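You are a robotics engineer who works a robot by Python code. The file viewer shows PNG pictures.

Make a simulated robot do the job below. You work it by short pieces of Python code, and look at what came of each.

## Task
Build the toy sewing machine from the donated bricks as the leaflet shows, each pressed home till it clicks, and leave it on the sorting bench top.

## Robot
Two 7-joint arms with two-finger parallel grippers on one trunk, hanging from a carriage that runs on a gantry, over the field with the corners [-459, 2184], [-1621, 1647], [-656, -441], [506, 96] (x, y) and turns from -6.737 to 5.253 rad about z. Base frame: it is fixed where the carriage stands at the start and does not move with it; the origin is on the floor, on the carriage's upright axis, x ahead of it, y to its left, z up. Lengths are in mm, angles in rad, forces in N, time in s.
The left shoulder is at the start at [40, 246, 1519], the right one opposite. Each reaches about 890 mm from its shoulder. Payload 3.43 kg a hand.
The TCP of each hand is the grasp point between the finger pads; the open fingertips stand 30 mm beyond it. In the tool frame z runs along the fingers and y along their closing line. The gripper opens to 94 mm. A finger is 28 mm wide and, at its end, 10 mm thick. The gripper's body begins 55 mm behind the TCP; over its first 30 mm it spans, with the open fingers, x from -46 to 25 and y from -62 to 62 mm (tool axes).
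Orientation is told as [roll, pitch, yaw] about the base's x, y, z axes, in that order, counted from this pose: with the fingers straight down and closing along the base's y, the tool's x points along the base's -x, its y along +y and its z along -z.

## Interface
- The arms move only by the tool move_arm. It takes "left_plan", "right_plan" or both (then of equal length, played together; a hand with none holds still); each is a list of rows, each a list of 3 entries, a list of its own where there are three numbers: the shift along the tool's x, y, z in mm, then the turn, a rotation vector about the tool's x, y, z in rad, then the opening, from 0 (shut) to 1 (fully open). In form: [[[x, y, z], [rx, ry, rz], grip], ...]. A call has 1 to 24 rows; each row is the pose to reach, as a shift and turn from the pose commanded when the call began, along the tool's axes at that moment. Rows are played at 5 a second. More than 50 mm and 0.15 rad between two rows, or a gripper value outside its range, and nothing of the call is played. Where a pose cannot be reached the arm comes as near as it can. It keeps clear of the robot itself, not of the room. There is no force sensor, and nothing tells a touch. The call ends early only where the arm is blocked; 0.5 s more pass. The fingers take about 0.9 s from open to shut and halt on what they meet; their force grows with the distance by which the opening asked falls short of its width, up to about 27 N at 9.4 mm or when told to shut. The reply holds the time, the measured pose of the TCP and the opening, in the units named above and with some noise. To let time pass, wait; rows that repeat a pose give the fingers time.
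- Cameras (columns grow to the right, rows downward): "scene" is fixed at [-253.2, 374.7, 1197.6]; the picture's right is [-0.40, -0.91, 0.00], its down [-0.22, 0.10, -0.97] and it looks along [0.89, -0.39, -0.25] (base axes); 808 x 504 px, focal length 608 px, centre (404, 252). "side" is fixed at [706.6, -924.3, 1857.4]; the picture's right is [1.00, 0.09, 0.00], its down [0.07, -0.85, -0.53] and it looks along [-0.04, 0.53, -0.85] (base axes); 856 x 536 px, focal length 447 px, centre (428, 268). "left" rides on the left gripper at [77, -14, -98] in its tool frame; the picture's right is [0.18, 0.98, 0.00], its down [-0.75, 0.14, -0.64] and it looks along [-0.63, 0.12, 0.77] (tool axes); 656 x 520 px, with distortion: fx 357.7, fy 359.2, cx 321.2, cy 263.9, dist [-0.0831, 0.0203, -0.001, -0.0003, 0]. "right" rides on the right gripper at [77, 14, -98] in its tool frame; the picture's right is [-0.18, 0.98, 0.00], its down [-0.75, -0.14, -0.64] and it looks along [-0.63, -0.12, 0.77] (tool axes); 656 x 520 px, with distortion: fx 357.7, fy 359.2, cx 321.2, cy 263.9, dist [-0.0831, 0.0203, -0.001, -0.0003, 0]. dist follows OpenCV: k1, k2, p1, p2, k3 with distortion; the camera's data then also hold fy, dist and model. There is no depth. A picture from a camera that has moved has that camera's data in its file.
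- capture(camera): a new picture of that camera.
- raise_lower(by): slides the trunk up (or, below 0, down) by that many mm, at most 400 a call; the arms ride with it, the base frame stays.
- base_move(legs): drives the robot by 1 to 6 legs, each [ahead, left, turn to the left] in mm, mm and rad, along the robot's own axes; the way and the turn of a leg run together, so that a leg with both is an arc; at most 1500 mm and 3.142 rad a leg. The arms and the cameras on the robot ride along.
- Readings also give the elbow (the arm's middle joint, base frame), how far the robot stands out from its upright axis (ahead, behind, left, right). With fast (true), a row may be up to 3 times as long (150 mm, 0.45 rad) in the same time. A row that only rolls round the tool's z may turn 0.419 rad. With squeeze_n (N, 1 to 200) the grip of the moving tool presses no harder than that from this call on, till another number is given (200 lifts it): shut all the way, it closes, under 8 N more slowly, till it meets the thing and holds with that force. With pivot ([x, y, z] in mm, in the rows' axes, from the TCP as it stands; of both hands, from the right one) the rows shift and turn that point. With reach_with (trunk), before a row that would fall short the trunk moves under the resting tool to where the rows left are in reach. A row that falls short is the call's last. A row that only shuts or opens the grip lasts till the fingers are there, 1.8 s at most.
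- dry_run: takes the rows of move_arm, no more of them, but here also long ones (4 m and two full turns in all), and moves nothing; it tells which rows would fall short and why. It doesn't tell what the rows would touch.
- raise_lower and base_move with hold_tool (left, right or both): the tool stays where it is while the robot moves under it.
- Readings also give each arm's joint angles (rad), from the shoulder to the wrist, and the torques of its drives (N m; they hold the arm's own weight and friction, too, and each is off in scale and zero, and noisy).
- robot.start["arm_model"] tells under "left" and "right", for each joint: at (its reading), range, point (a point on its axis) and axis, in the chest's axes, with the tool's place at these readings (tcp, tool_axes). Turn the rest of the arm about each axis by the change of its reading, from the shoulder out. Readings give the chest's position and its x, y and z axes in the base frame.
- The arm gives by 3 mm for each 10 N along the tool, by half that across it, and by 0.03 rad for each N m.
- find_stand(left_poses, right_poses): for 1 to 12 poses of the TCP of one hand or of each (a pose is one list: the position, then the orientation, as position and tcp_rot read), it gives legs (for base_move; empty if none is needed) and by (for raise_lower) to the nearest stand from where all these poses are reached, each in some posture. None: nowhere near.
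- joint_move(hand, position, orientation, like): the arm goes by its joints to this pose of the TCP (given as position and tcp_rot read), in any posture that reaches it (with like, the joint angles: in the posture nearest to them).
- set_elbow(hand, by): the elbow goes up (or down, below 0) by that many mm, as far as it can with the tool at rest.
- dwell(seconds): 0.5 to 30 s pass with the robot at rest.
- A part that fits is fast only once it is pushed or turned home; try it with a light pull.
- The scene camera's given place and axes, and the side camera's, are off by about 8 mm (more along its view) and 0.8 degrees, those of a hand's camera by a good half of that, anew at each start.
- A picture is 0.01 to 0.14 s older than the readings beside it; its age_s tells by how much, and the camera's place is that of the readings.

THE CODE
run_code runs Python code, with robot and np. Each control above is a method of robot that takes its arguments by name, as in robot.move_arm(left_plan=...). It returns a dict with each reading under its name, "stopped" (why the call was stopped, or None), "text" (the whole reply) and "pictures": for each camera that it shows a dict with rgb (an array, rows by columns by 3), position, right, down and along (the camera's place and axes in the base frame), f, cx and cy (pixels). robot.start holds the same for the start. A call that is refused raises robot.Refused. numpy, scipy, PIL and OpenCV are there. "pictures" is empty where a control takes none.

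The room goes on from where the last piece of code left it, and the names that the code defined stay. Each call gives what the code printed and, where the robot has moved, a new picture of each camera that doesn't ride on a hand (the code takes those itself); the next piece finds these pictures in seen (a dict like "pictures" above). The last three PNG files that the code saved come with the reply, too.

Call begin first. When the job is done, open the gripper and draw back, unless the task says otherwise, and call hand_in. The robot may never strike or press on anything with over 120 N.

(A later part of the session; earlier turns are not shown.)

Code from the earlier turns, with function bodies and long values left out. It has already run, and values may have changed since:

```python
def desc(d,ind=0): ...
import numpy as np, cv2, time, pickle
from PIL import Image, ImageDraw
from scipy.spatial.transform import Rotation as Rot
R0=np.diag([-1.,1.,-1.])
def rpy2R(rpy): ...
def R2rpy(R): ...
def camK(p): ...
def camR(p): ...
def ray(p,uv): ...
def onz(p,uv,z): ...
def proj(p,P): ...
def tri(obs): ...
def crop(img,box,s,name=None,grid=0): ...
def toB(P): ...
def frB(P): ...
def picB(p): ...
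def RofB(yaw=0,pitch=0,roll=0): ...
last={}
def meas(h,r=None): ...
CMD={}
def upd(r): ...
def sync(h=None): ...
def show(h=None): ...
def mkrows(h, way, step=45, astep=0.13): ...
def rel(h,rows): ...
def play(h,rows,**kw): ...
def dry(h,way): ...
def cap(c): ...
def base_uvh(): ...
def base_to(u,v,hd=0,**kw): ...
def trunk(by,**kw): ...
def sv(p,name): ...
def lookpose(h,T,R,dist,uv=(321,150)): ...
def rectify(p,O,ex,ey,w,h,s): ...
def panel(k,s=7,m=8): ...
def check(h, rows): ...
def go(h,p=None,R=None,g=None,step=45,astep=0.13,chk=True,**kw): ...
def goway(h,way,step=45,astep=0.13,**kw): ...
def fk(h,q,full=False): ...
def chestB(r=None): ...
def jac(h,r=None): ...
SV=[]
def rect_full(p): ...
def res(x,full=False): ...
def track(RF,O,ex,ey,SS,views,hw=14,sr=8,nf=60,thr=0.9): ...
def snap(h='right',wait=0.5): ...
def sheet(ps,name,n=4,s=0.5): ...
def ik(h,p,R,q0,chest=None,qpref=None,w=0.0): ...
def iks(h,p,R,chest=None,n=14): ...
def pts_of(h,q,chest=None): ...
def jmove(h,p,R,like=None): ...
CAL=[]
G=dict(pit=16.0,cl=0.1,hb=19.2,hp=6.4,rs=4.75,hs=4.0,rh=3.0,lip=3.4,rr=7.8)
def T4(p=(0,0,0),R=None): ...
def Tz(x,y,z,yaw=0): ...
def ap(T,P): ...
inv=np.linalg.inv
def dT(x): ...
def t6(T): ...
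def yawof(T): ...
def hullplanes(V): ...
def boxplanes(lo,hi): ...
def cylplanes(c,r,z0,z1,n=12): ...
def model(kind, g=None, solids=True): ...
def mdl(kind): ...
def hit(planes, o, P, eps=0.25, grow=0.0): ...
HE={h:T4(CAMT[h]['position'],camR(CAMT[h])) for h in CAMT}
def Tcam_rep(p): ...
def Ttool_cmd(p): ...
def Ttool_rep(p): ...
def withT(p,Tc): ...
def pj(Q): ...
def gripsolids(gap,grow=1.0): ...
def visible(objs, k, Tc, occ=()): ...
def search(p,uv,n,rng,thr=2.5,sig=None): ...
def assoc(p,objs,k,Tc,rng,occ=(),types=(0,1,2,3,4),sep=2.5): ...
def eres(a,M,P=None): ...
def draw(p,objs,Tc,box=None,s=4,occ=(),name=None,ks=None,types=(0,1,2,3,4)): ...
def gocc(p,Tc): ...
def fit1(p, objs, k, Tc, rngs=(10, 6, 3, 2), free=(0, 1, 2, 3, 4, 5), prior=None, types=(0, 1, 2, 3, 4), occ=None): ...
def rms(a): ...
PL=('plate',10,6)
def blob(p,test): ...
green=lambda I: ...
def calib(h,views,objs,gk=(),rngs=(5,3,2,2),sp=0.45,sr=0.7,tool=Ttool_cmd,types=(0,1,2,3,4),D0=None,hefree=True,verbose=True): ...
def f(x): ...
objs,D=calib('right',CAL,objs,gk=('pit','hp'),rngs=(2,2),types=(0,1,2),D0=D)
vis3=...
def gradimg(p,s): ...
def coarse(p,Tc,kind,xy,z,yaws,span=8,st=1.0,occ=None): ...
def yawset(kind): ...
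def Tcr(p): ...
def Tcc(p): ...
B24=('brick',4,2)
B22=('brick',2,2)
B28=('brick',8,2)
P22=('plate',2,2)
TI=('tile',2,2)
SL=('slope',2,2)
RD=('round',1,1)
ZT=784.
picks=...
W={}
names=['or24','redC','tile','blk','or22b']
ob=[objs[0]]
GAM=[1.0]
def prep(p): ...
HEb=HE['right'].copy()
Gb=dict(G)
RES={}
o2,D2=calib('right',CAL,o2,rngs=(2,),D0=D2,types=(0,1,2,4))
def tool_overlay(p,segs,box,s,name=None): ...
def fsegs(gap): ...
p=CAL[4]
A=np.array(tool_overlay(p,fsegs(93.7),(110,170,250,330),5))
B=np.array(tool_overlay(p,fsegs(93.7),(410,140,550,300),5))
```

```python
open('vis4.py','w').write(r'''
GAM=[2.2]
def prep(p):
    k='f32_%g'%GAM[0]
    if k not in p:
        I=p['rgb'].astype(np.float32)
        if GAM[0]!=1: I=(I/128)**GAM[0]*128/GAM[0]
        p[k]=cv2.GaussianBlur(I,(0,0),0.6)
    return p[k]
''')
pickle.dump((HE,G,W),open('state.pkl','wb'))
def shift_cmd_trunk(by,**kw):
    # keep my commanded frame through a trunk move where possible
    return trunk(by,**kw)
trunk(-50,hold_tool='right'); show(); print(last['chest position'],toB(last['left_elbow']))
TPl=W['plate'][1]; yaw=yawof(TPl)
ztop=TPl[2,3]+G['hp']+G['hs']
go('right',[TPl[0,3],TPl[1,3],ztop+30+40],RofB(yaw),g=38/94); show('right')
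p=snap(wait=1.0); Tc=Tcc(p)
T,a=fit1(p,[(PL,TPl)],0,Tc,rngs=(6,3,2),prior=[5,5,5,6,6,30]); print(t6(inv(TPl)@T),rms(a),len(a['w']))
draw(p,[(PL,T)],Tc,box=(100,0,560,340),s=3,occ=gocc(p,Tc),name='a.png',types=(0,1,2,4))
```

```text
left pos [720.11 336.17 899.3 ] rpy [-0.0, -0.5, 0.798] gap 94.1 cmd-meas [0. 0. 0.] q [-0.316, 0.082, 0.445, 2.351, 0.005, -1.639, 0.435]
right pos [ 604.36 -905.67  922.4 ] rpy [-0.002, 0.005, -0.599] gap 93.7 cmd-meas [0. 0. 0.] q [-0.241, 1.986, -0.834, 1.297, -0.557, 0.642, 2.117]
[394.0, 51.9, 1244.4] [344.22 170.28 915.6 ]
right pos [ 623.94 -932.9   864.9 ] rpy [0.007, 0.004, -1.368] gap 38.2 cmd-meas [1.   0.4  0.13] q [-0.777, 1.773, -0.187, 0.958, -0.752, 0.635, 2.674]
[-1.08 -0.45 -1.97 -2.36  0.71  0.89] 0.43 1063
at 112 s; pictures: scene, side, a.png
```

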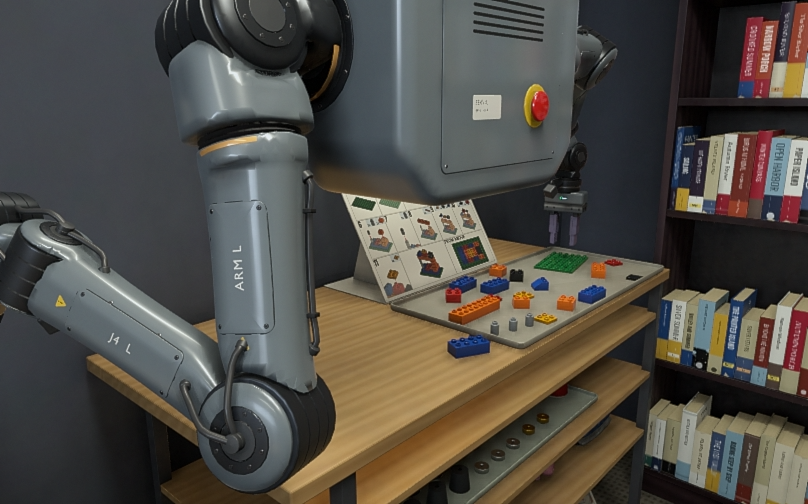

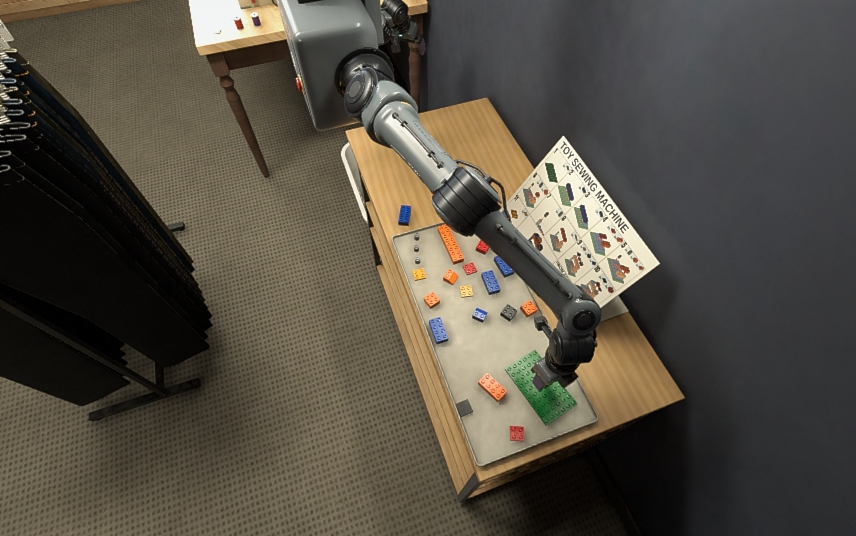

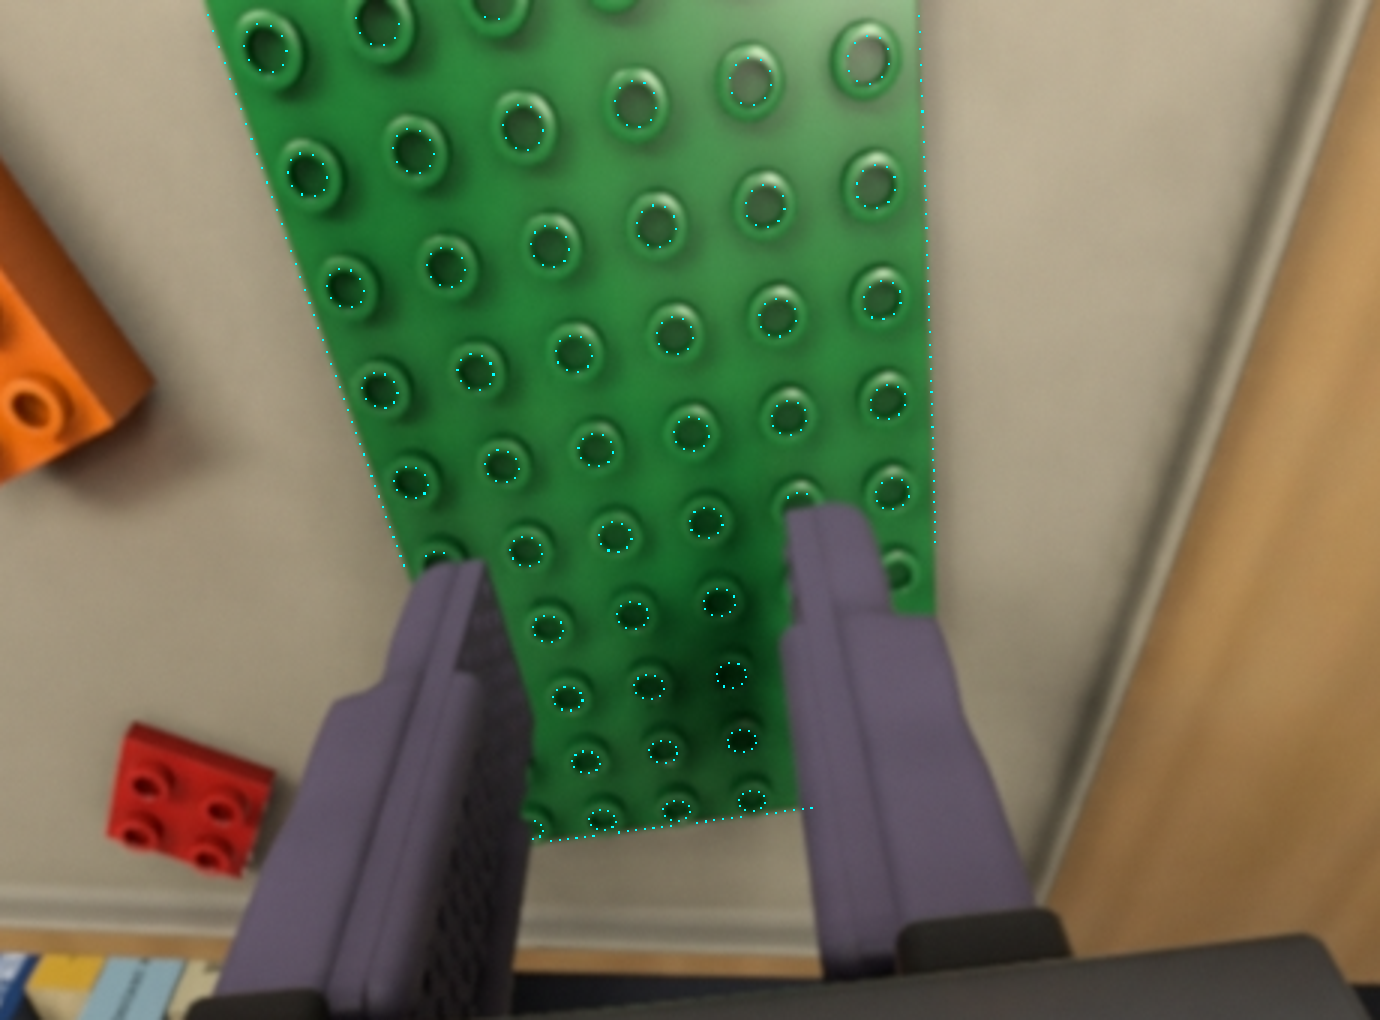

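```python
TPl=T
def tool_in(Tobj,p): return inv(Tobj)@Ttool_cmd(p)
def tiltdeg(M): return R2rpy(M[:3,:3])*1000
def force(h,tq0,tq=None):
    J=jac(h); d=np.array(tq if tq is not None else last[h+'_joint torques'])-np.array(tq0)
    w=1/np.array([.15,.15,.12,.12,.03,.03,.02]); return -np.linalg.lstsq((J[:3].T)*w[:,None],d*w,rcond=None)[0]
ztop=TPl[2,3]+G['hp']+G['hs']; Rg=TPl[:3,:3]@R0
Rg=RofB(yawof(TPl))
Tl=TPl; tq0=None
for dz in [8,4,3,2,1,0,-1,-2,-3,-1,1,4]:
    go('right',[TPl[0,3],TPl[1,3],ztop+30+dz],Rg)
    p=snap(); Tc=Tcc(p)
    Tl,a=fit1(p,[(PL,Tl)],0,Tc,rngs=(4,2,2),prior=[5,5,5,10,10,30],types=(0,1,2,4))
    M=tool_in(Tl,p)
    if dz==2 and tq0 is None: tq0=p['tq']
    print(dz,'xy',M[:2,3],'tip over studs',round(M[2,3]-30-G['hp']-G['hs'],2),'rpy',tiltdeg(M),rms(a),'meas z',round(p['tool'][0][2]-ztop-30,1),p['tq'], force('right',tq0) if tq0 else '')
```

```text
8 xy [ 1.   -0.36] tip over studs 8.44 rpy [ 3.97  5.41 -0.9 ] 0.43 meas z 9.2 [9.53, 9.49, 2.24, -7.01, -0.26, -0.1, -0.05] 
4 xy [ 0.58 -0.33] tip over studs 3.87 rpy [ 3.84  5.2  -0.8 ] 0.46 meas z 4.8 [9.68, 8.7, 2.03, -7.47, -0.23, -0.03, -0.02] 
3 xy [ 0.58 -0.29] tip over studs 2.87 rpy [ 3.91  5.49 -1.2 ] 0.45 meas z 4.5 [9.57, 9.07, 2.29, -7.34, -0.22, -0.05, -0.04] 
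2 xy [ 0.59 -0.33] tip over studs 1.85 rpy [ 4.02  5.42 -1.25] 0.48 meas z 2.1 [9.96, 8.83, 1.98, -7.29, -0.17, -0.01, -0.05] [-0. -0. -0.]
1 xy [ 0.61 -0.24] tip over studs 0.96 rpy [ 3.42  5.8  -1.86] 0.46 meas z 1.2 [9.53, 8.84, 2.01, -7.36, -0.18, -0.03, -0.06] [0.07 0.14 0.29]
0 xy [ 0.64 -0.15] tip over studs 0.84 rpy [ 1.94  5.79 -2.96] 0.48 meas z 1.0 [8.68, 8.46, 2.09, -7.05, -0.01, -0.13, -0.05] [-0.58  0.84  3.56]
-1 xy [ 0.64 -0.06] tip over studs 0.77 rpy [-0.4   5.48 -3.61] 0.47 meas z 1.2 [8.08, 7.85, 1.76, -6.66, 0.16, -0.32, -0.05] [-1.12  1.98  7.48]
-2 xy [ 0.65 -0.05] tip over studs 0.72 rpy [-1.49  5.44 -3.74] 0.49 meas z 1.2 [8.46, 6.76, 1.22, -6.21, 0.21, -0.45, -0.07] [-1.19  2.68 10.18]
-3 xy [ 0.66 -0.02] tip over studs 0.71 rpy [-1.88  5.56 -3.72] 0.48 meas z 1.2 [7.69, 6.82, 1.22, -6.19, 0.24, -0.46, -0.1] [-1.26  2.84 11.18]
-1 xy [ 0.64 -0.11] tip over studs 0.77 rpy [ 0.16  5.04 -3.58] 0.47 meas z 1.3 [8.59, 6.89, 1.66, -6.4, 0.02, -0.25, -0.11] [-0.58  1.51  7.56]
1 xy [ 0.24 -0.48] tip over studs 0.91 rpy [ 3.99  5.39 -0.46] 0.49 meas z 1.2 [8.88, 8.2, 1.91, -7.63, -0.18, 0.0, -0.04] [0.28 0.27 1.08]
4 xy [ 0.24 -0.46] tip over studs 3.84 rpy [ 4.02  5.43 -0.66] 0.47 meas z 4.2 [8.45, 9.54, 2.29, -7.63, -0.15, 0.02, -0.01] [-0.02  0.02 -0.14]
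at 124 s; pictures: scene, side
```

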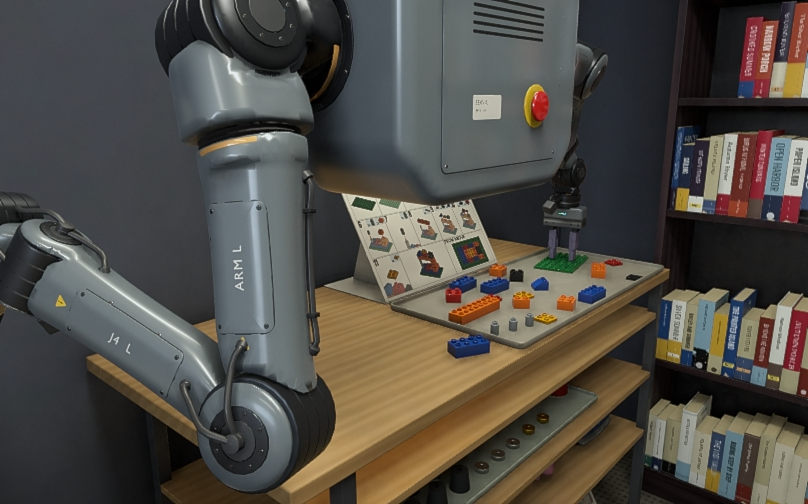

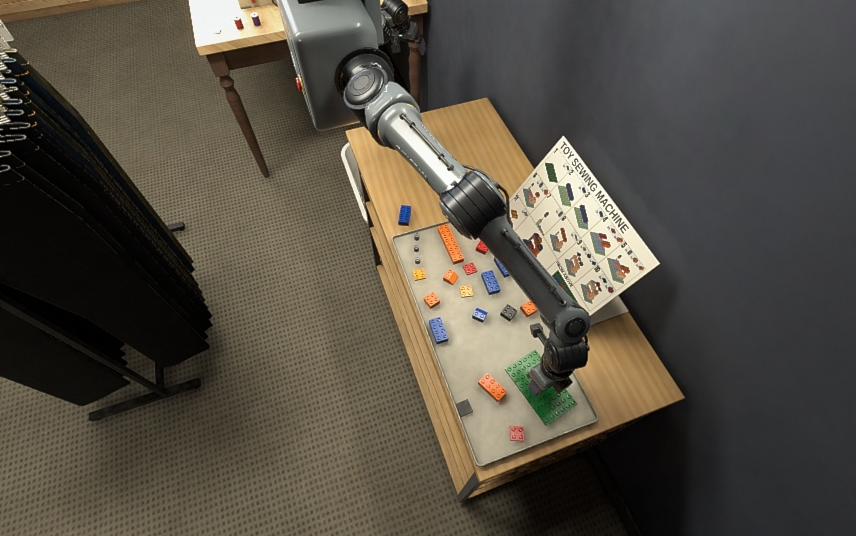

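```python
TIP=30.9
def look_at(obj,h='right',rngs=(4,2,2),others=(),prior=[5,5,5,10,10,30],free=(0,1,2,3,4,5),types=(0,1,2,4),wait=0.5):
    p=snap(h,wait); Tc=Tcc(p)
    T,a=fit1(p,[obj]+list(others),0,Tc,rngs=rngs,prior=prior,free=free,types=types)
    return p,T,a
go('right',g=1.0); robot.dwell(seconds=1.0)
zt=G['hp']+G['hs']+TIP
for dz in (2,-3.6):
    p,Tl,a=look_at((PL,Tl))
    tgt=Tl@T4((0,0,zt+dz),R0)
    go('right',tgt[:3,3],tgt[:3,:3])
p,Tl,a=look_at((PL,Tl)); M=tool_in(Tl,p); print(M[:3,3]-[0,0,zt],tiltdeg(M),rms(a),force('right',tq0),p['gap'])
sv(p,'a.png')
```

```text
[ 0.32 -0.26 -3.96] [-3.57  0.85 -0.94] 0.42 [0.23 0.51 0.62] 93.3
at 128 s; pictures: scene, side, a.png
```

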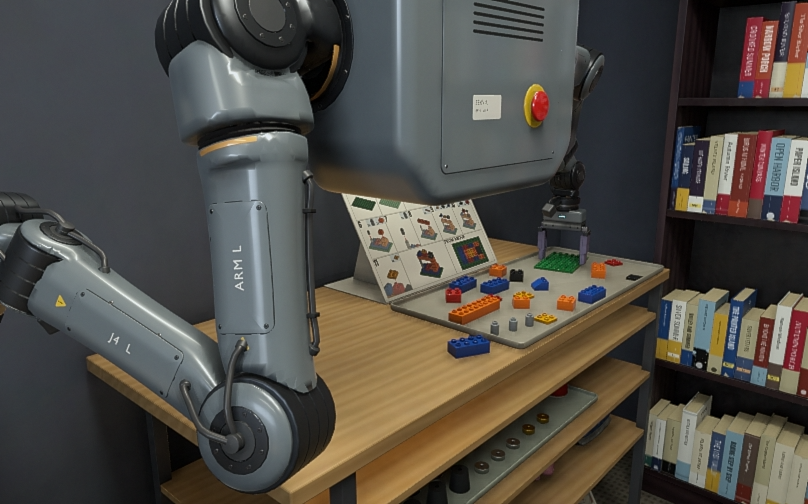

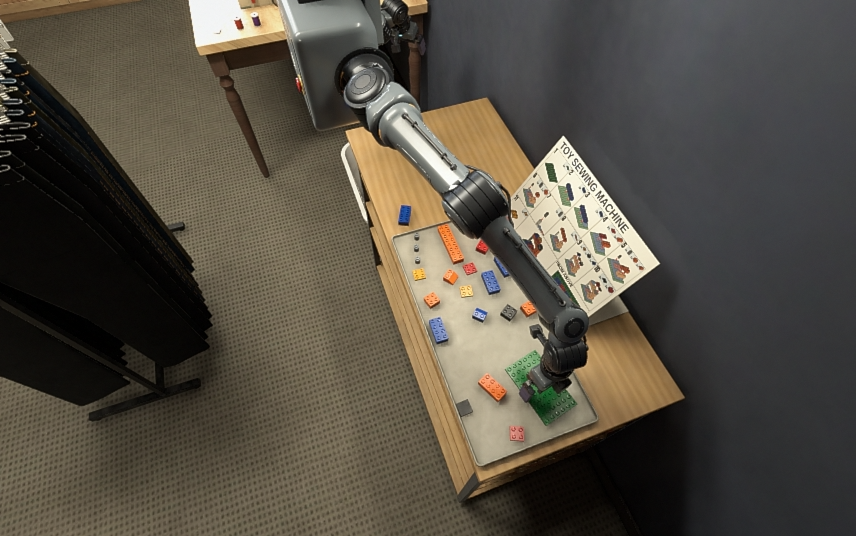

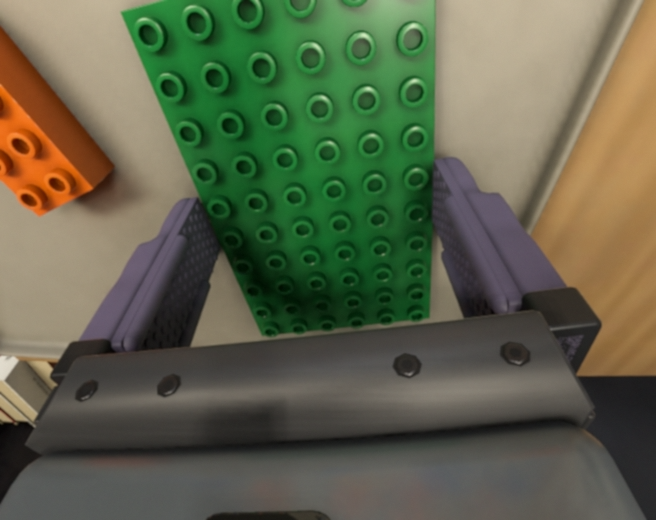

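```python
go('right',g=0.0); 
p,Tl,a=look_at((PL,Tl),wait=1.0); M=tool_in(Tl,p); print(M[:3,3]-[0,0,zt],tiltdeg(M),rms(a),force('right',tq0),p['gap'])
go('right',CMD['right'][0]+[0,0,10],step=4)
p,Th,a=look_at((PL,T4(*CMD['right'])@inv(M)),rngs=(8,4,2,2)); M=tool_in(Th,p); print(M[:3,3]-[0,0,zt],tiltdeg(M),rms(a),force('right',tq0),p['gap'])
sv(p,'a.png')
```

```text
[ 0.11 -0.05 -3.92] [ 1.33 -6.9   0.59] 0.43 [0.18 0.42 0.03] 88.9
[ 0.1  -0.05 -3.91] [ 1.64 -6.87  0.58] 0.42 [-0.17  0.04 -2.44] 88.9
at 132 s; pictures: scene, side, a.png
```

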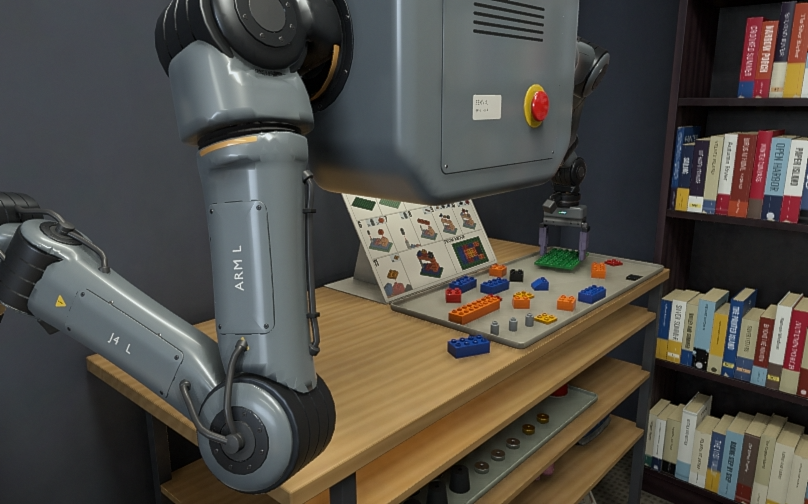

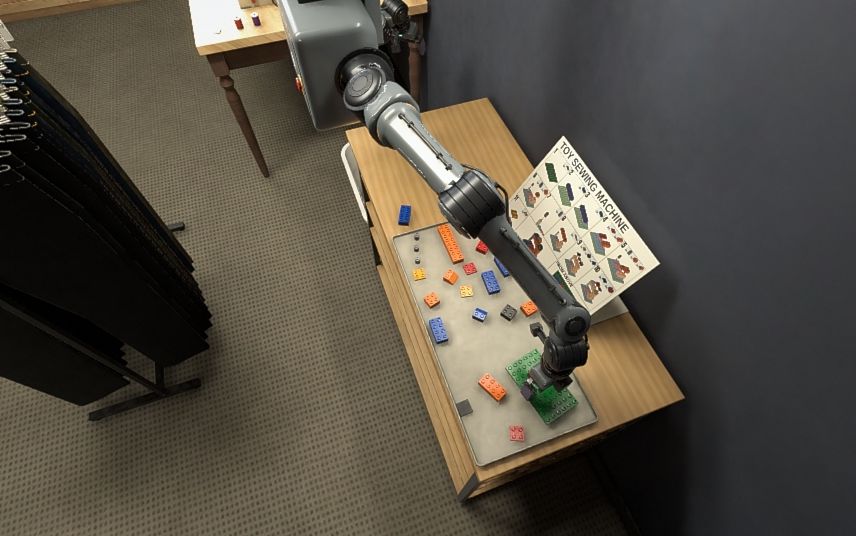

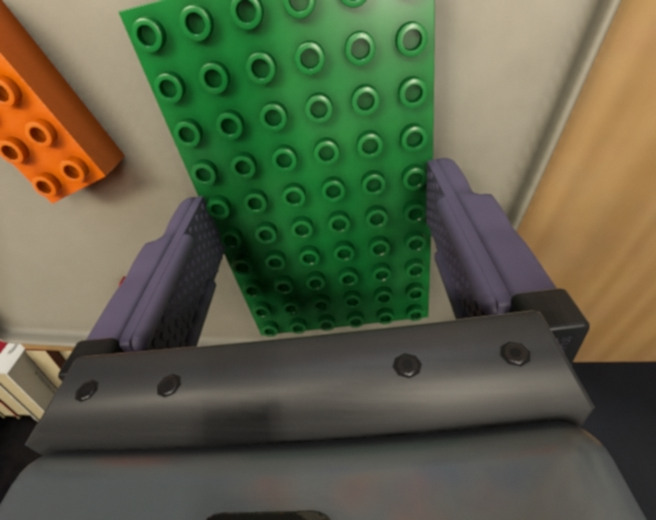

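```python
Mplate=M.copy()
def chest_at(u,v,z,hd=0): return (np.array([u,v,z],float),Rot.from_euler('z',hd).as_matrix())
site=np.array([620,-200.])
for ch in [(200,-120,1400),(300,-120,1400),(300,-120,1500),(250,-50,1400),(300,0,1400)]:
    C=chest_at(*ch); print(ch)
    for p,yaw in [([620,-200,820],-1.57),([620,-200,820],0),([620,-200,960],0),([620,-200,820],1.57),([460,-450,820],0),([690,-735,820],0),([470,-320,820],0)]:
        q,e,m=ik('right',p,RofB(yaw),[0.5,1.4,-1.2,1.6,-0.7,0,1.3-yaw*0.8],C)
        print('   ',p,yaw,q,round(e,1),round(m,2),pts_of('right',q,C)[0].round())
```

```text
(200, -120, 1400)
    [620, -200, 820] -1.57 [ 0.07 -0.03 -0.4   1.43 -0.05 -1.51  2.03] 0.0 0.37 [ 292. -345. 1065.]
    [620, -200, 820] 0 [ 0.83  0.31 -1.45  1.25 -1.18 -0.61  2.34] 0.0 0.28 [ 488. -440. 1179.]
    [620, -200, 960] 0 [ 1.39  0.36 -1.9   1.69 -1.2  -0.21  2.89] 0.0 0.11 [ 561. -457. 1332.]
    [620, -200, 820] 1.57 [ 1.    0.29 -1.74  1.28 -1.08 -0.42  0.93] 0.0 0.39 [ 518. -435. 1216.]
    [460, -450, 820] 0 [ 0.28  1.09 -1.11  1.86 -0.91 -0.65  1.97] 0.0 0.56 [ 304. -654. 1230.]
    [690, -735, 820] 0 [ 0.96  0.58 -2.57  0.16 -0.29  0.88  2.14] 0.5 0.0 [ 465. -536. 1210.]
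    [470, -320, 820] 0 [ 0.52  0.79 -1.35  1.83 -1.09 -0.8   2.32] 0.0 0.37 [ 374. -585. 1177.]
(300, -120, 1400)
    [620, -200, 820] -1.57 [-0.16  0.09 -0.55  1.7   0.14 -1.51  1.99] 0.0 0.49 [ 311. -381. 1061.]
    [620, -200, 820] 0 [ 0.74  0.42 -1.52  1.58 -1.21 -0.74  2.56] 0.0 0.26 [ 558. -475. 1163.]
    [620, -200, 960] 0 [ 1.07  0.47 -1.6   1.95 -1.47 -0.5   3.  ] 12.1 0.0 [ 617. -492. 1248.]
    [620, -200, 820] 1.57 [ 0.94  0.39 -1.81  1.6  -1.08 -0.59  1.14] 0.0 0.38 [ 598. -466. 1202.]
    [460, -450, 820] 0 [-0.05  1.21 -1.04  2.03 -0.63 -0.75  1.83] 0.0 0.48 [ 348. -674. 1255.]
    [690, -735, 820] 0 [ 0.76  1.03 -1.39  0.83 -0.91  0.05  1.35] 0.0 0.55 [ 481. -642. 1259.]
    [470, -320, 820] 0 [ 0.09  0.86 -1.11  2.02 -0.95 -1.03  2.13] 0.0 0.5 [ 376. -605. 1160.]
(300, -120, 1500)
    [620, -200, 820] -1.57 [-0.07  0.09 -0.56  1.33 -0.12 -1.23  2.25] 0.0 0.49 [ 344. -380. 1160.]
    [620, -200, 820] 0 [ 0.3   0.3  -1.04  1.25 -0.8  -0.99  1.73] 0.0 0.66 [ 452. -441. 1188.]
    [620, -200, 960] 0 [ 0.97  0.42 -1.74  1.71 -1.22 -0.6   2.81] 0.0 0.2 [ 602. -475. 1312.]
    [620, -200, 820] 1.57 [ 0.51  0.33 -1.39  1.23 -0.87 -0.79  0.49] 0.0 0.6 [ 507. -447. 1215.]
    [460, -450, 820] 0 [-0.06  0.99 -1.1   1.67 -0.44 -0.67  1.59] 0.0 0.84 [ 343. -635. 1291.]
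    [690, -735, 820] 0 [ 0.71  0.6  -2.56  0.18 -0.    0.71  2.33] 3.0 0.01 [ 509. -544. 1264.]
    [470, -320, 820] 0 [-0.08  0.71 -1.03  1.68 -0.49 -0.95  1.56] 0.0 0.83 [ 335. -568. 1226.]
(250, -50, 1400)
    [620, -200, 820] -1.57 [-0.13  0.03 -0.3   1.65  0.12 -1.52  1.76] 0.0 0.44 [ 275. -299. 1060.]
    [620, -200, 820] 0 [ 0.79  0.55 -1.5   1.53 -1.14 -0.62  2.38] 0.0 0.33 [ 508. -448. 1188.]
    [620, -200, 960] 0 [ 1.38  0.59 -1.93  1.95 -1.19 -0.31  2.89] 0.0 0.11 [ 580. -461. 1334.]
    [620, -200, 820] 1.57 [ 0.94  0.54 -1.72  1.55 -1.05 -0.52  0.91] 0.0 0.42 [ 535. -444. 1216.]
    [460, -450, 820] 0 [ 0.08  1.29 -1.05  1.89 -0.68 -0.54  1.8 ] 0.0 0.62 [ 315. -614. 1281.]
    [690, -735, 820] 0 [ 0.89  0.7  -2.57  0.16 -0.13  0.9   2.17] 7.3 0.0 [ 484. -501. 1210.]
    [470, -320, 820] 0 [ 0.17  1.   -1.08  1.95 -0.94 -0.83  2.05] 0.0 0.53 [ 340. -566. 1199.]
(300, 0, 1400)
    [620, -200, 820] -1.57 [-0.31  0.05 -0.17  1.81  0.07 -1.5   1.67] 0.0 0.45 [ 267. -257. 1068.]
    [620, -200, 820] 0 [ 0.67  0.74 -1.43  1.72 -1.1  -0.69  2.33] 0.0 0.37 [ 511. -452. 1189.]
    [620, -200, 960] 0 [ 1.34  0.79 -1.94  2.13 -1.19 -0.41  2.86] 0.0 0.14 [ 591. -465. 1330.]
    [620, -200, 820] 1.57 [ 0.82  0.74 -1.64  1.73 -1.02 -0.62  0.84] 0.0 0.44 [ 537. -450. 1212.]
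    [460, -450, 820] 0 [-0.03  1.43 -1.13  1.9  -0.46 -0.43  1.71] 0.0 0.62 [ 351. -578. 1324.]
    [690, -735, 820] 0 [ 0.83  0.8  -2.56  0.18 -0.    0.89  2.19] 12.2 0.0 [ 506. -478. 1214.]
    [470, -320, 820] 0 [ 0.    1.18 -1.07  2.02 -0.68 -0.77  1.87] 0.0 0.49 [ 356. -549. 1247.]
at 132 s; pictures: none, as the robot has not moved
```

```python
goway('right',[(CMD['right'][0]+[0,0,80],None,None),([590,-650,910],RofB(-1.571),None)],step=25); show('right')
trunk(200,hold_tool='right'); show('right')
base_to(300,-120,0,hold_tool='right'); show('right'); print(last['chest position'])
print(check('right',mkrows('right',[([610,-220,900],RofB(-1.571),None),([610,-220,815],None,None)])))
p,Th,a=look_at((PL,T4(*CMD['right'])@inv(Mplate)),rngs=(4,2,2)); M=tool_in(Th,p); print(M[:3,3]-[0,0,zt],tiltdeg(M),rms(a),p['gap'])
```

```text
Traceback (most recent call last):
  File "code33", line 2, in <module>
    goway('right',[(CMD['right'][0]+[0,0,80],None,None),([590,-650,910],RofB(-1.571),None)],step=25); show('right')
    ~~~~~^^^^^^^^^^^^^^^^^^^^^^^^^^^^^^^^^^^^^^^^^^^^^^^^^^^^^^^^^^^^^^^^^^^^^^^^^^^^^^^^^^^^^^^^^^^
RuntimeError: dry: right hand would fall short: row 13, 14, 15, 16 (row 13: joint 5, 7 at its end (1 is at the shoulder); short by 4.0 mm and 0.0 rad; another posture of the arm reaches the last pose; with reach_with the robot looks for a place from which the rows are in reach)
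at 132 s; pictures: scene, side
```

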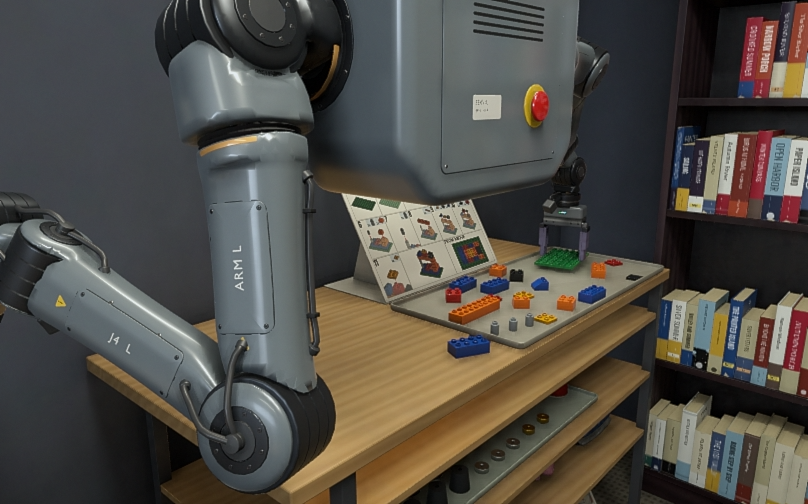

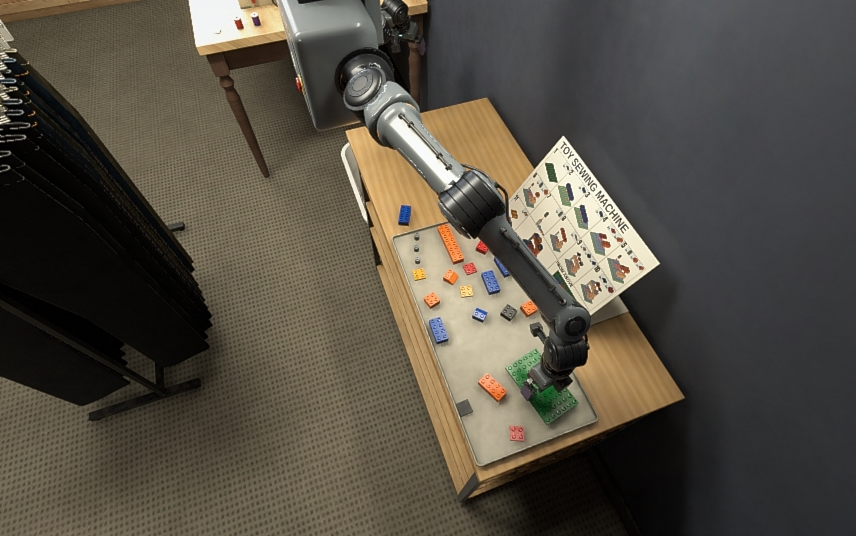

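```python
goway('right',[(CMD['right'][0]+[0,0,80],None,None),([580,-750,900],RofB(0),None)],step=25,astep=0.1); show('right')
trunk(200,hold_tool='right'); show('right')
go('right',[580,-600,900],RofB(0),step=25)
base_to(300,-120,0,hold_tool='right'); show('right'); print(last['chest position'])
print(check('right',mkrows('right',[([620,-210,880],RofB(0),None),([620,-210,815],None,None)])))
p,Th,a=look_at((PL,T4(*CMD['right'])@inv(Mplate)),rngs=(4,2,2)); M=tool_in(Th,p); print(M[:3,3]-[0,0,zt],tiltdeg(M),rms(a),p['gap'])
```

```text
right pos [ 578.89 -749.14  900.2 ] rpy [0.002, -0.008, 0.001] gap 88.9 cmd-meas [ 1.11 -0.86 -0.2 ] q [-0.051, 2.171, -1.038, 1.943, -0.389, 0.264, 1.778]
right pos [ 579.5  -749.97  899.6 ] rpy [0.001, -0.003, -0.001] gap 88.9 cmd-meas [0. 0. 0.] q [-0.161, 1.553, -0.871, 1.508, -0.538, 0.037, 1.538]
right pos [ 579.66 -599.23  901.8 ] rpy [0.001, -0.003, -0.001] gap 88.9 cmd-meas [0. 0. 0.] q [0.052, 1.319, -0.756, 1.731, -0.906, -0.354, 1.716]
[321.7, 16.6, 1443.0]
every row is in reach
[-0.07 -0.28 -3.81] [ 6.67 -7.81  0.69] 0.4 88.9
at 144 s; pictures: scene, side
```

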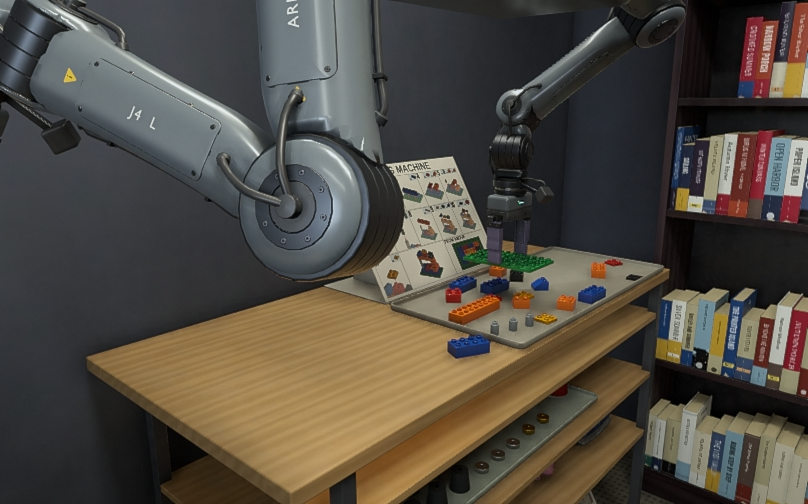

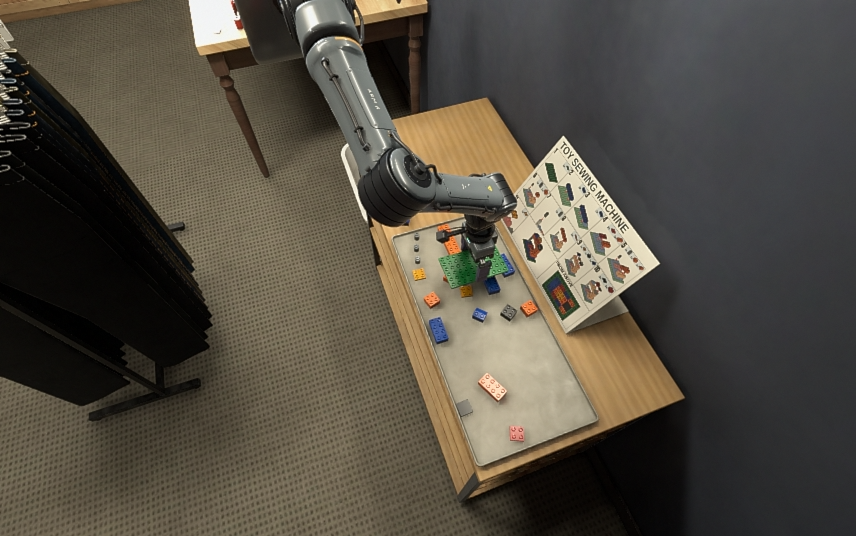

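```python
def tqavg(h='right',n=2):
    t=[]
    for i in range(n): upd(robot.dwell(seconds=0.5)); t.append(last[h+'_joint torques'])
    return np.mean(t,0)
goway('right',[([620,-210,880],RofB(0),None),([620,-210,830],None,None)],step=25); show('right')
go('right',[620,-210,828]); tq0=tqavg()
for z in np.arange(827,812,-1.0):
    go('right',[620,-210,z]); F=force('right',tq0,tqavg(n=1)); print(z,meas('right')[0],F)
    if F[2]>4: break
p,Th,a=look_at((PL,T4(*CMD['right'])@inv(Mplate)),rngs=(4,2,2)); M=tool_in(Th,p); print(M[:3,3]-[0,0,zt],tiltdeg(M),rms(a),p['gap']); sv(p,'a.png')
```

```text
right pos [ 620.51 -212.47  829.7 ] rpy [0.001, -0.003, -0.001] gap 88.9 cmd-meas [-0.51  2.47  0.3 ] q [0.574, 0.422, -1.349, 1.477, -1.126, -0.838, 2.318]
827.0 [ 620.1  -210.74  825.8 ] [ 0.13 -0.22  0.06]
826.0 [ 619.78 -211.91  826.1 ] [ 0.02 -0.18  0.43]
825.0 [ 619.77 -211.47  824.4 ] [-0.03 -0.12 -0.03]
824.0 [ 620.43 -211.22  821.4 ] [ 0.1  -0.69  0.45]
823.0 [ 620.9 -212.1  821.7] [ 0.17 -0.1  -0.19]
822.0 [ 620.9 -212.1  821.7] [-0.11 -0.14  0.14]
821.0 [ 620.63 -210.55  819.7 ] [ 0.06 -0.3   0.55]
820.0 [ 621.14 -211.11  817.8 ] [-0.04 -0.04  0.3 ]
819.0 [ 620.39 -211.31  817.8 ] [0.09 0.05 0.26]
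818.0 [ 620.6  -210.86  817.  ] [0.81 0.22 3.31]
817.0 [ 620.47 -211.13  816.9 ] [1.18 0.16 4.29]
[ 0.16 -0.1  -3.75] [ 2.34 -2.16  0.91] 0.36 88.9
at 160 s; pictures: scene, side, a.png
```

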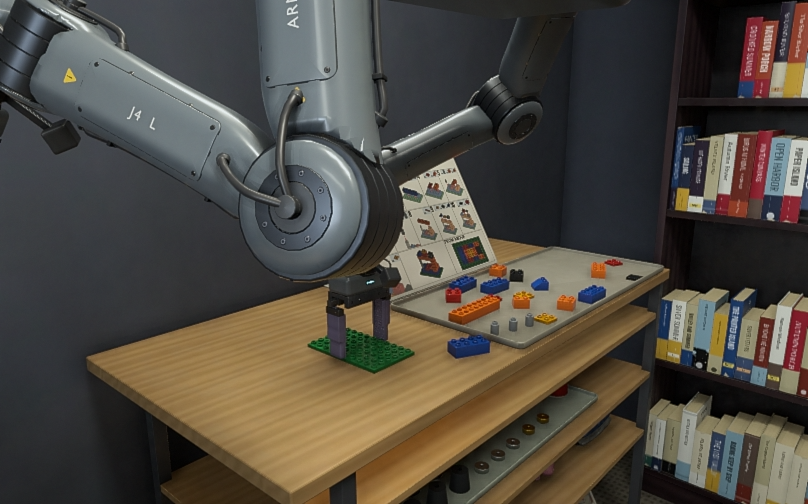

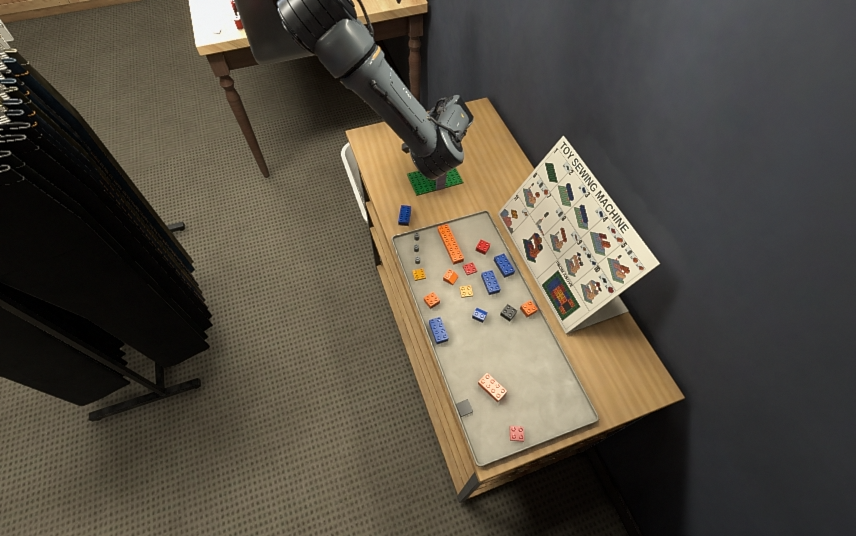

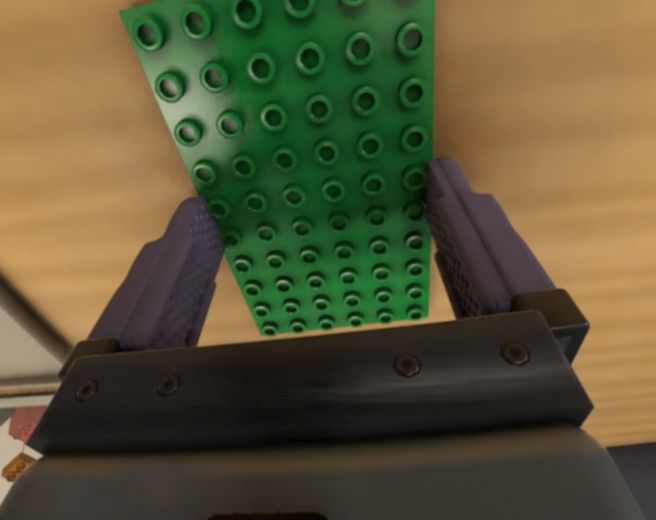

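```python
go('right',[620,-210,818.3]); go('right',g=1.0); robot.dwell(seconds=1.0)
go('right',[620,-210,835],step=8); go('right',[610,-210,900])
p,T,a=look_at((PL,Tz(620,-210,781.3,0)),rngs=(6,3,2)); print(T[:3,3],T[:3,2]*1000,yawof(T),rms(a)); W['plate']=(PL,T)
draw(p,[(PL,T)],Tcc(p),box=(100,0,560,340),s=2,occ=gocc(p,Tcc(p)),name='a.png',types=(0,1,2,4))
go('right',[490,-340,900])
p=snap(); sv(p,'b.png'); show('right')
```

```text
[ 619.19 -210.38  781.51] [ -3.61  -3.36 999.99] -0.0007626312971452562 0.28
right pos [ 490.14 -341.26  899.1 ] rpy [-0.001, 0.001, -0.001] gap 94.1 cmd-meas [-0.14  1.26  0.9 ] q [0.546, 0.955, -1.531, 2.115, -1.044, -0.881, 2.466]
at 167 s; pictures: scene, side, a.png, b.png
```

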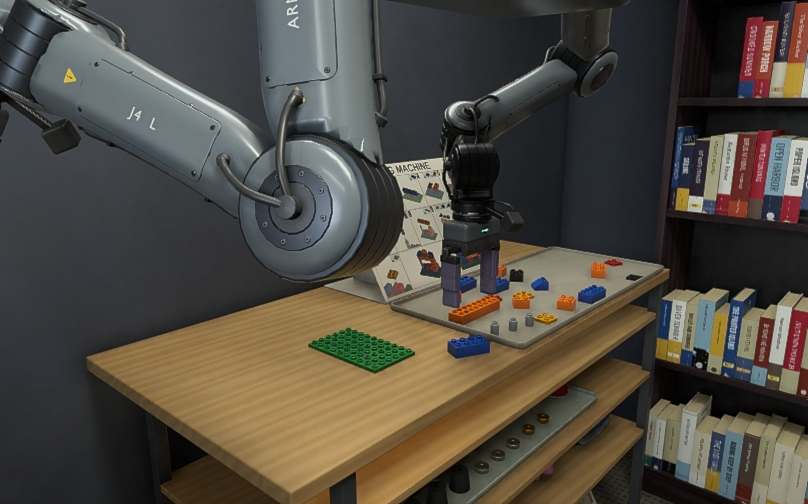

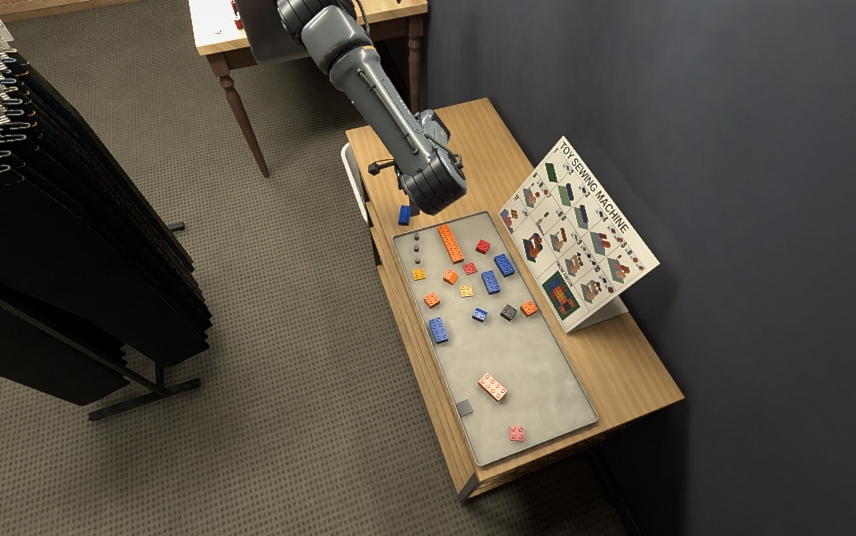

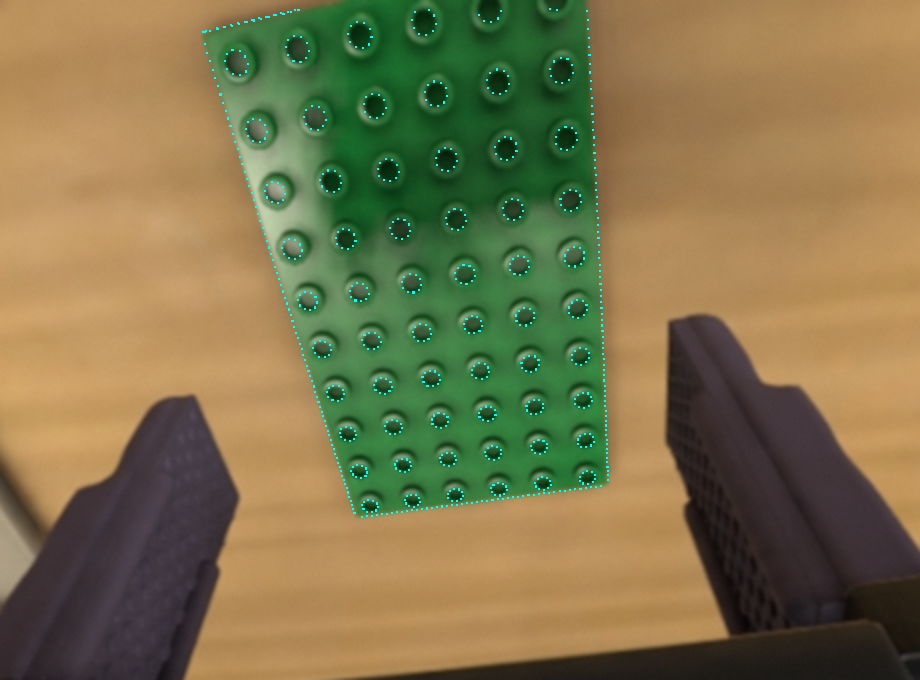

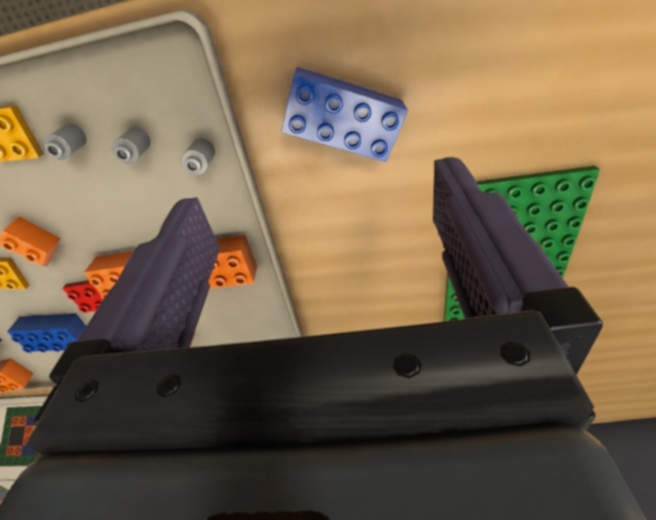

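```python
ZB=781.3
Tc=Tcc(p)
for n,kind,uv,z in [('blu0',B24,(345,118),ZB),('g1',RD,(62,143),ZT),('g2',RD,(130,147),ZT),('g3',RD,(197,157),ZT)]:
    xy=onz(withT(p,Tc),uv,z+14); T,sc=coarse(p,Tc,kind,xy,z,yawset(kind))
    T,a=fit1(p,[(kind,T)],0,Tc,rngs=(3,2),free=(0,1,5) if kind!=RD else (0,1)); W[n]=(kind,T); print(n,T[:3,3],yawof(T),rms(a))
go('right',[520,-580,920],RofB(0))
PC=W['plate'][1][:3,3]+[0,0,8]
CALL=[]
poses=[(-0.8,-0.3,0,290,(321,150)),(-0.8,0,0,240,(321,150)),(0,0,0,240,(321,150)),(0,-0.4,0,230,(321,150)),(0,-0.1,-0.35,230,(321,150)),(0.5,0,-0.2,250,(321,140)),(-0.5,-0.2,-0.3,200,(321,160)),(-1.57,0,0,250,(321,100)),(-1.57,-0.45,0,240,(321,110)),(-1.57,-0.2,0.3,250,(321,110)),(-2.3,-0.1,0.1,240,(321,140)),(-1.2,-0.1,0,310,(321,120))]
for yaw,pit,rol,dist,uvv in poses:
    R=RofB(yaw,pit,rol); pp=lookpose('left',PC,R,dist,uvv)
    tips=np.array([pp+R@np.array([x,y,30.]) for x in(-14,14) for y in (-57,57)])
    if tips[:,2].min()<820: pp[2]+=820-tips[:,2].min()
    q,e,m=ik('left',pp,R,last['left_joint angles'])
    if e>1 or m<0.2 or q[3]<0.6: print('skip',yaw,pit,rol,q); continue
    try:
        go('left',pp,R); CALL.append(snap('left')); print('ok',yaw,pit,rol,pp,last['left_joint angles'])
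    except RuntimeError as e: print(yaw,pit,rol,str(e)[:150])
sheet(CALL,'a.png')
```

```text
blu0 [ 480.02 -324.76  781.3 ] 1.1133870814581643 0.58
g1 [ 462.51 -491.54  784.  ] 0.0 0.46
g2 [ 473.03 -451.93  784.  ] 0.0 0.38
g3 [ 487.58 -414.21  784.  ] 0.0 0.58
ok -0.8 -0.3 0 [ 559.21 -157.36  943.25] [-0.044, 0.265, -0.918, 1.96, -0.487, -1.405, 0.653]
ok -0.8 0 0 [ 608.79 -203.43  913.69] [0.054, -0.112, -0.749, 1.524, -0.536, -1.653, 0.489]
ok 0 0 0 [ 606.96 -213.    913.69] [0.066, -0.093, -0.867, 1.531, -0.14, -1.648, 1.011]
ok 0 -0.4 0 [ 566.6  -212.31  892.04] [0.393, 0.147, -1.604, 1.623, 0.136, -1.475, 1.471]
ok 0 -0.1 -0.35 [ 599.88 -172.79  896.73] [-0.134, 0.045, -0.585, 1.712, -0.646, -1.236, 1.208]
ok 0.5 0 -0.2 [ 598.45 -193.44  923.03] [-0.065, 0.016, -0.785, 1.731, -0.251, -1.482, 1.534]
ok -0.5 -0.2 -0.3 [ 614.92 -180.18  869.01] [0.017, 0.049, -0.614, 1.52, -0.843, -1.131, 0.923]
ok -1.57 0 0 [ 621.32 -223.47  932.91] [1.162, -0.162, -1.923, 1.347, -1.211, -0.33, 1.524]
ok -1.57 -0.45 0 [ 620.72 -162.03  912.94] [1.091, 0.347, -1.972, 1.712, -0.586, -0.361, 1.115]
ok -1.57 -0.2 0.3 [ 578.28 -190.66  924.  ] [1.033, 0.082, -1.967, 1.761, -0.981, -0.913, 1.538]
ok -2.3 -0.1 0.1 [ 621.35 -186.68  913.87] [1.225, 0.012, -2.056, 1.553, -0.927, -0.335, 0.768]
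ok -1.2 -0.1 0 [ 602.94 -177.96  983.93] [1.215, 0.068, -1.845, 1.754, -1.246, -0.45, 2.021]
at 197 s; pictures: scene, side, a.png
```

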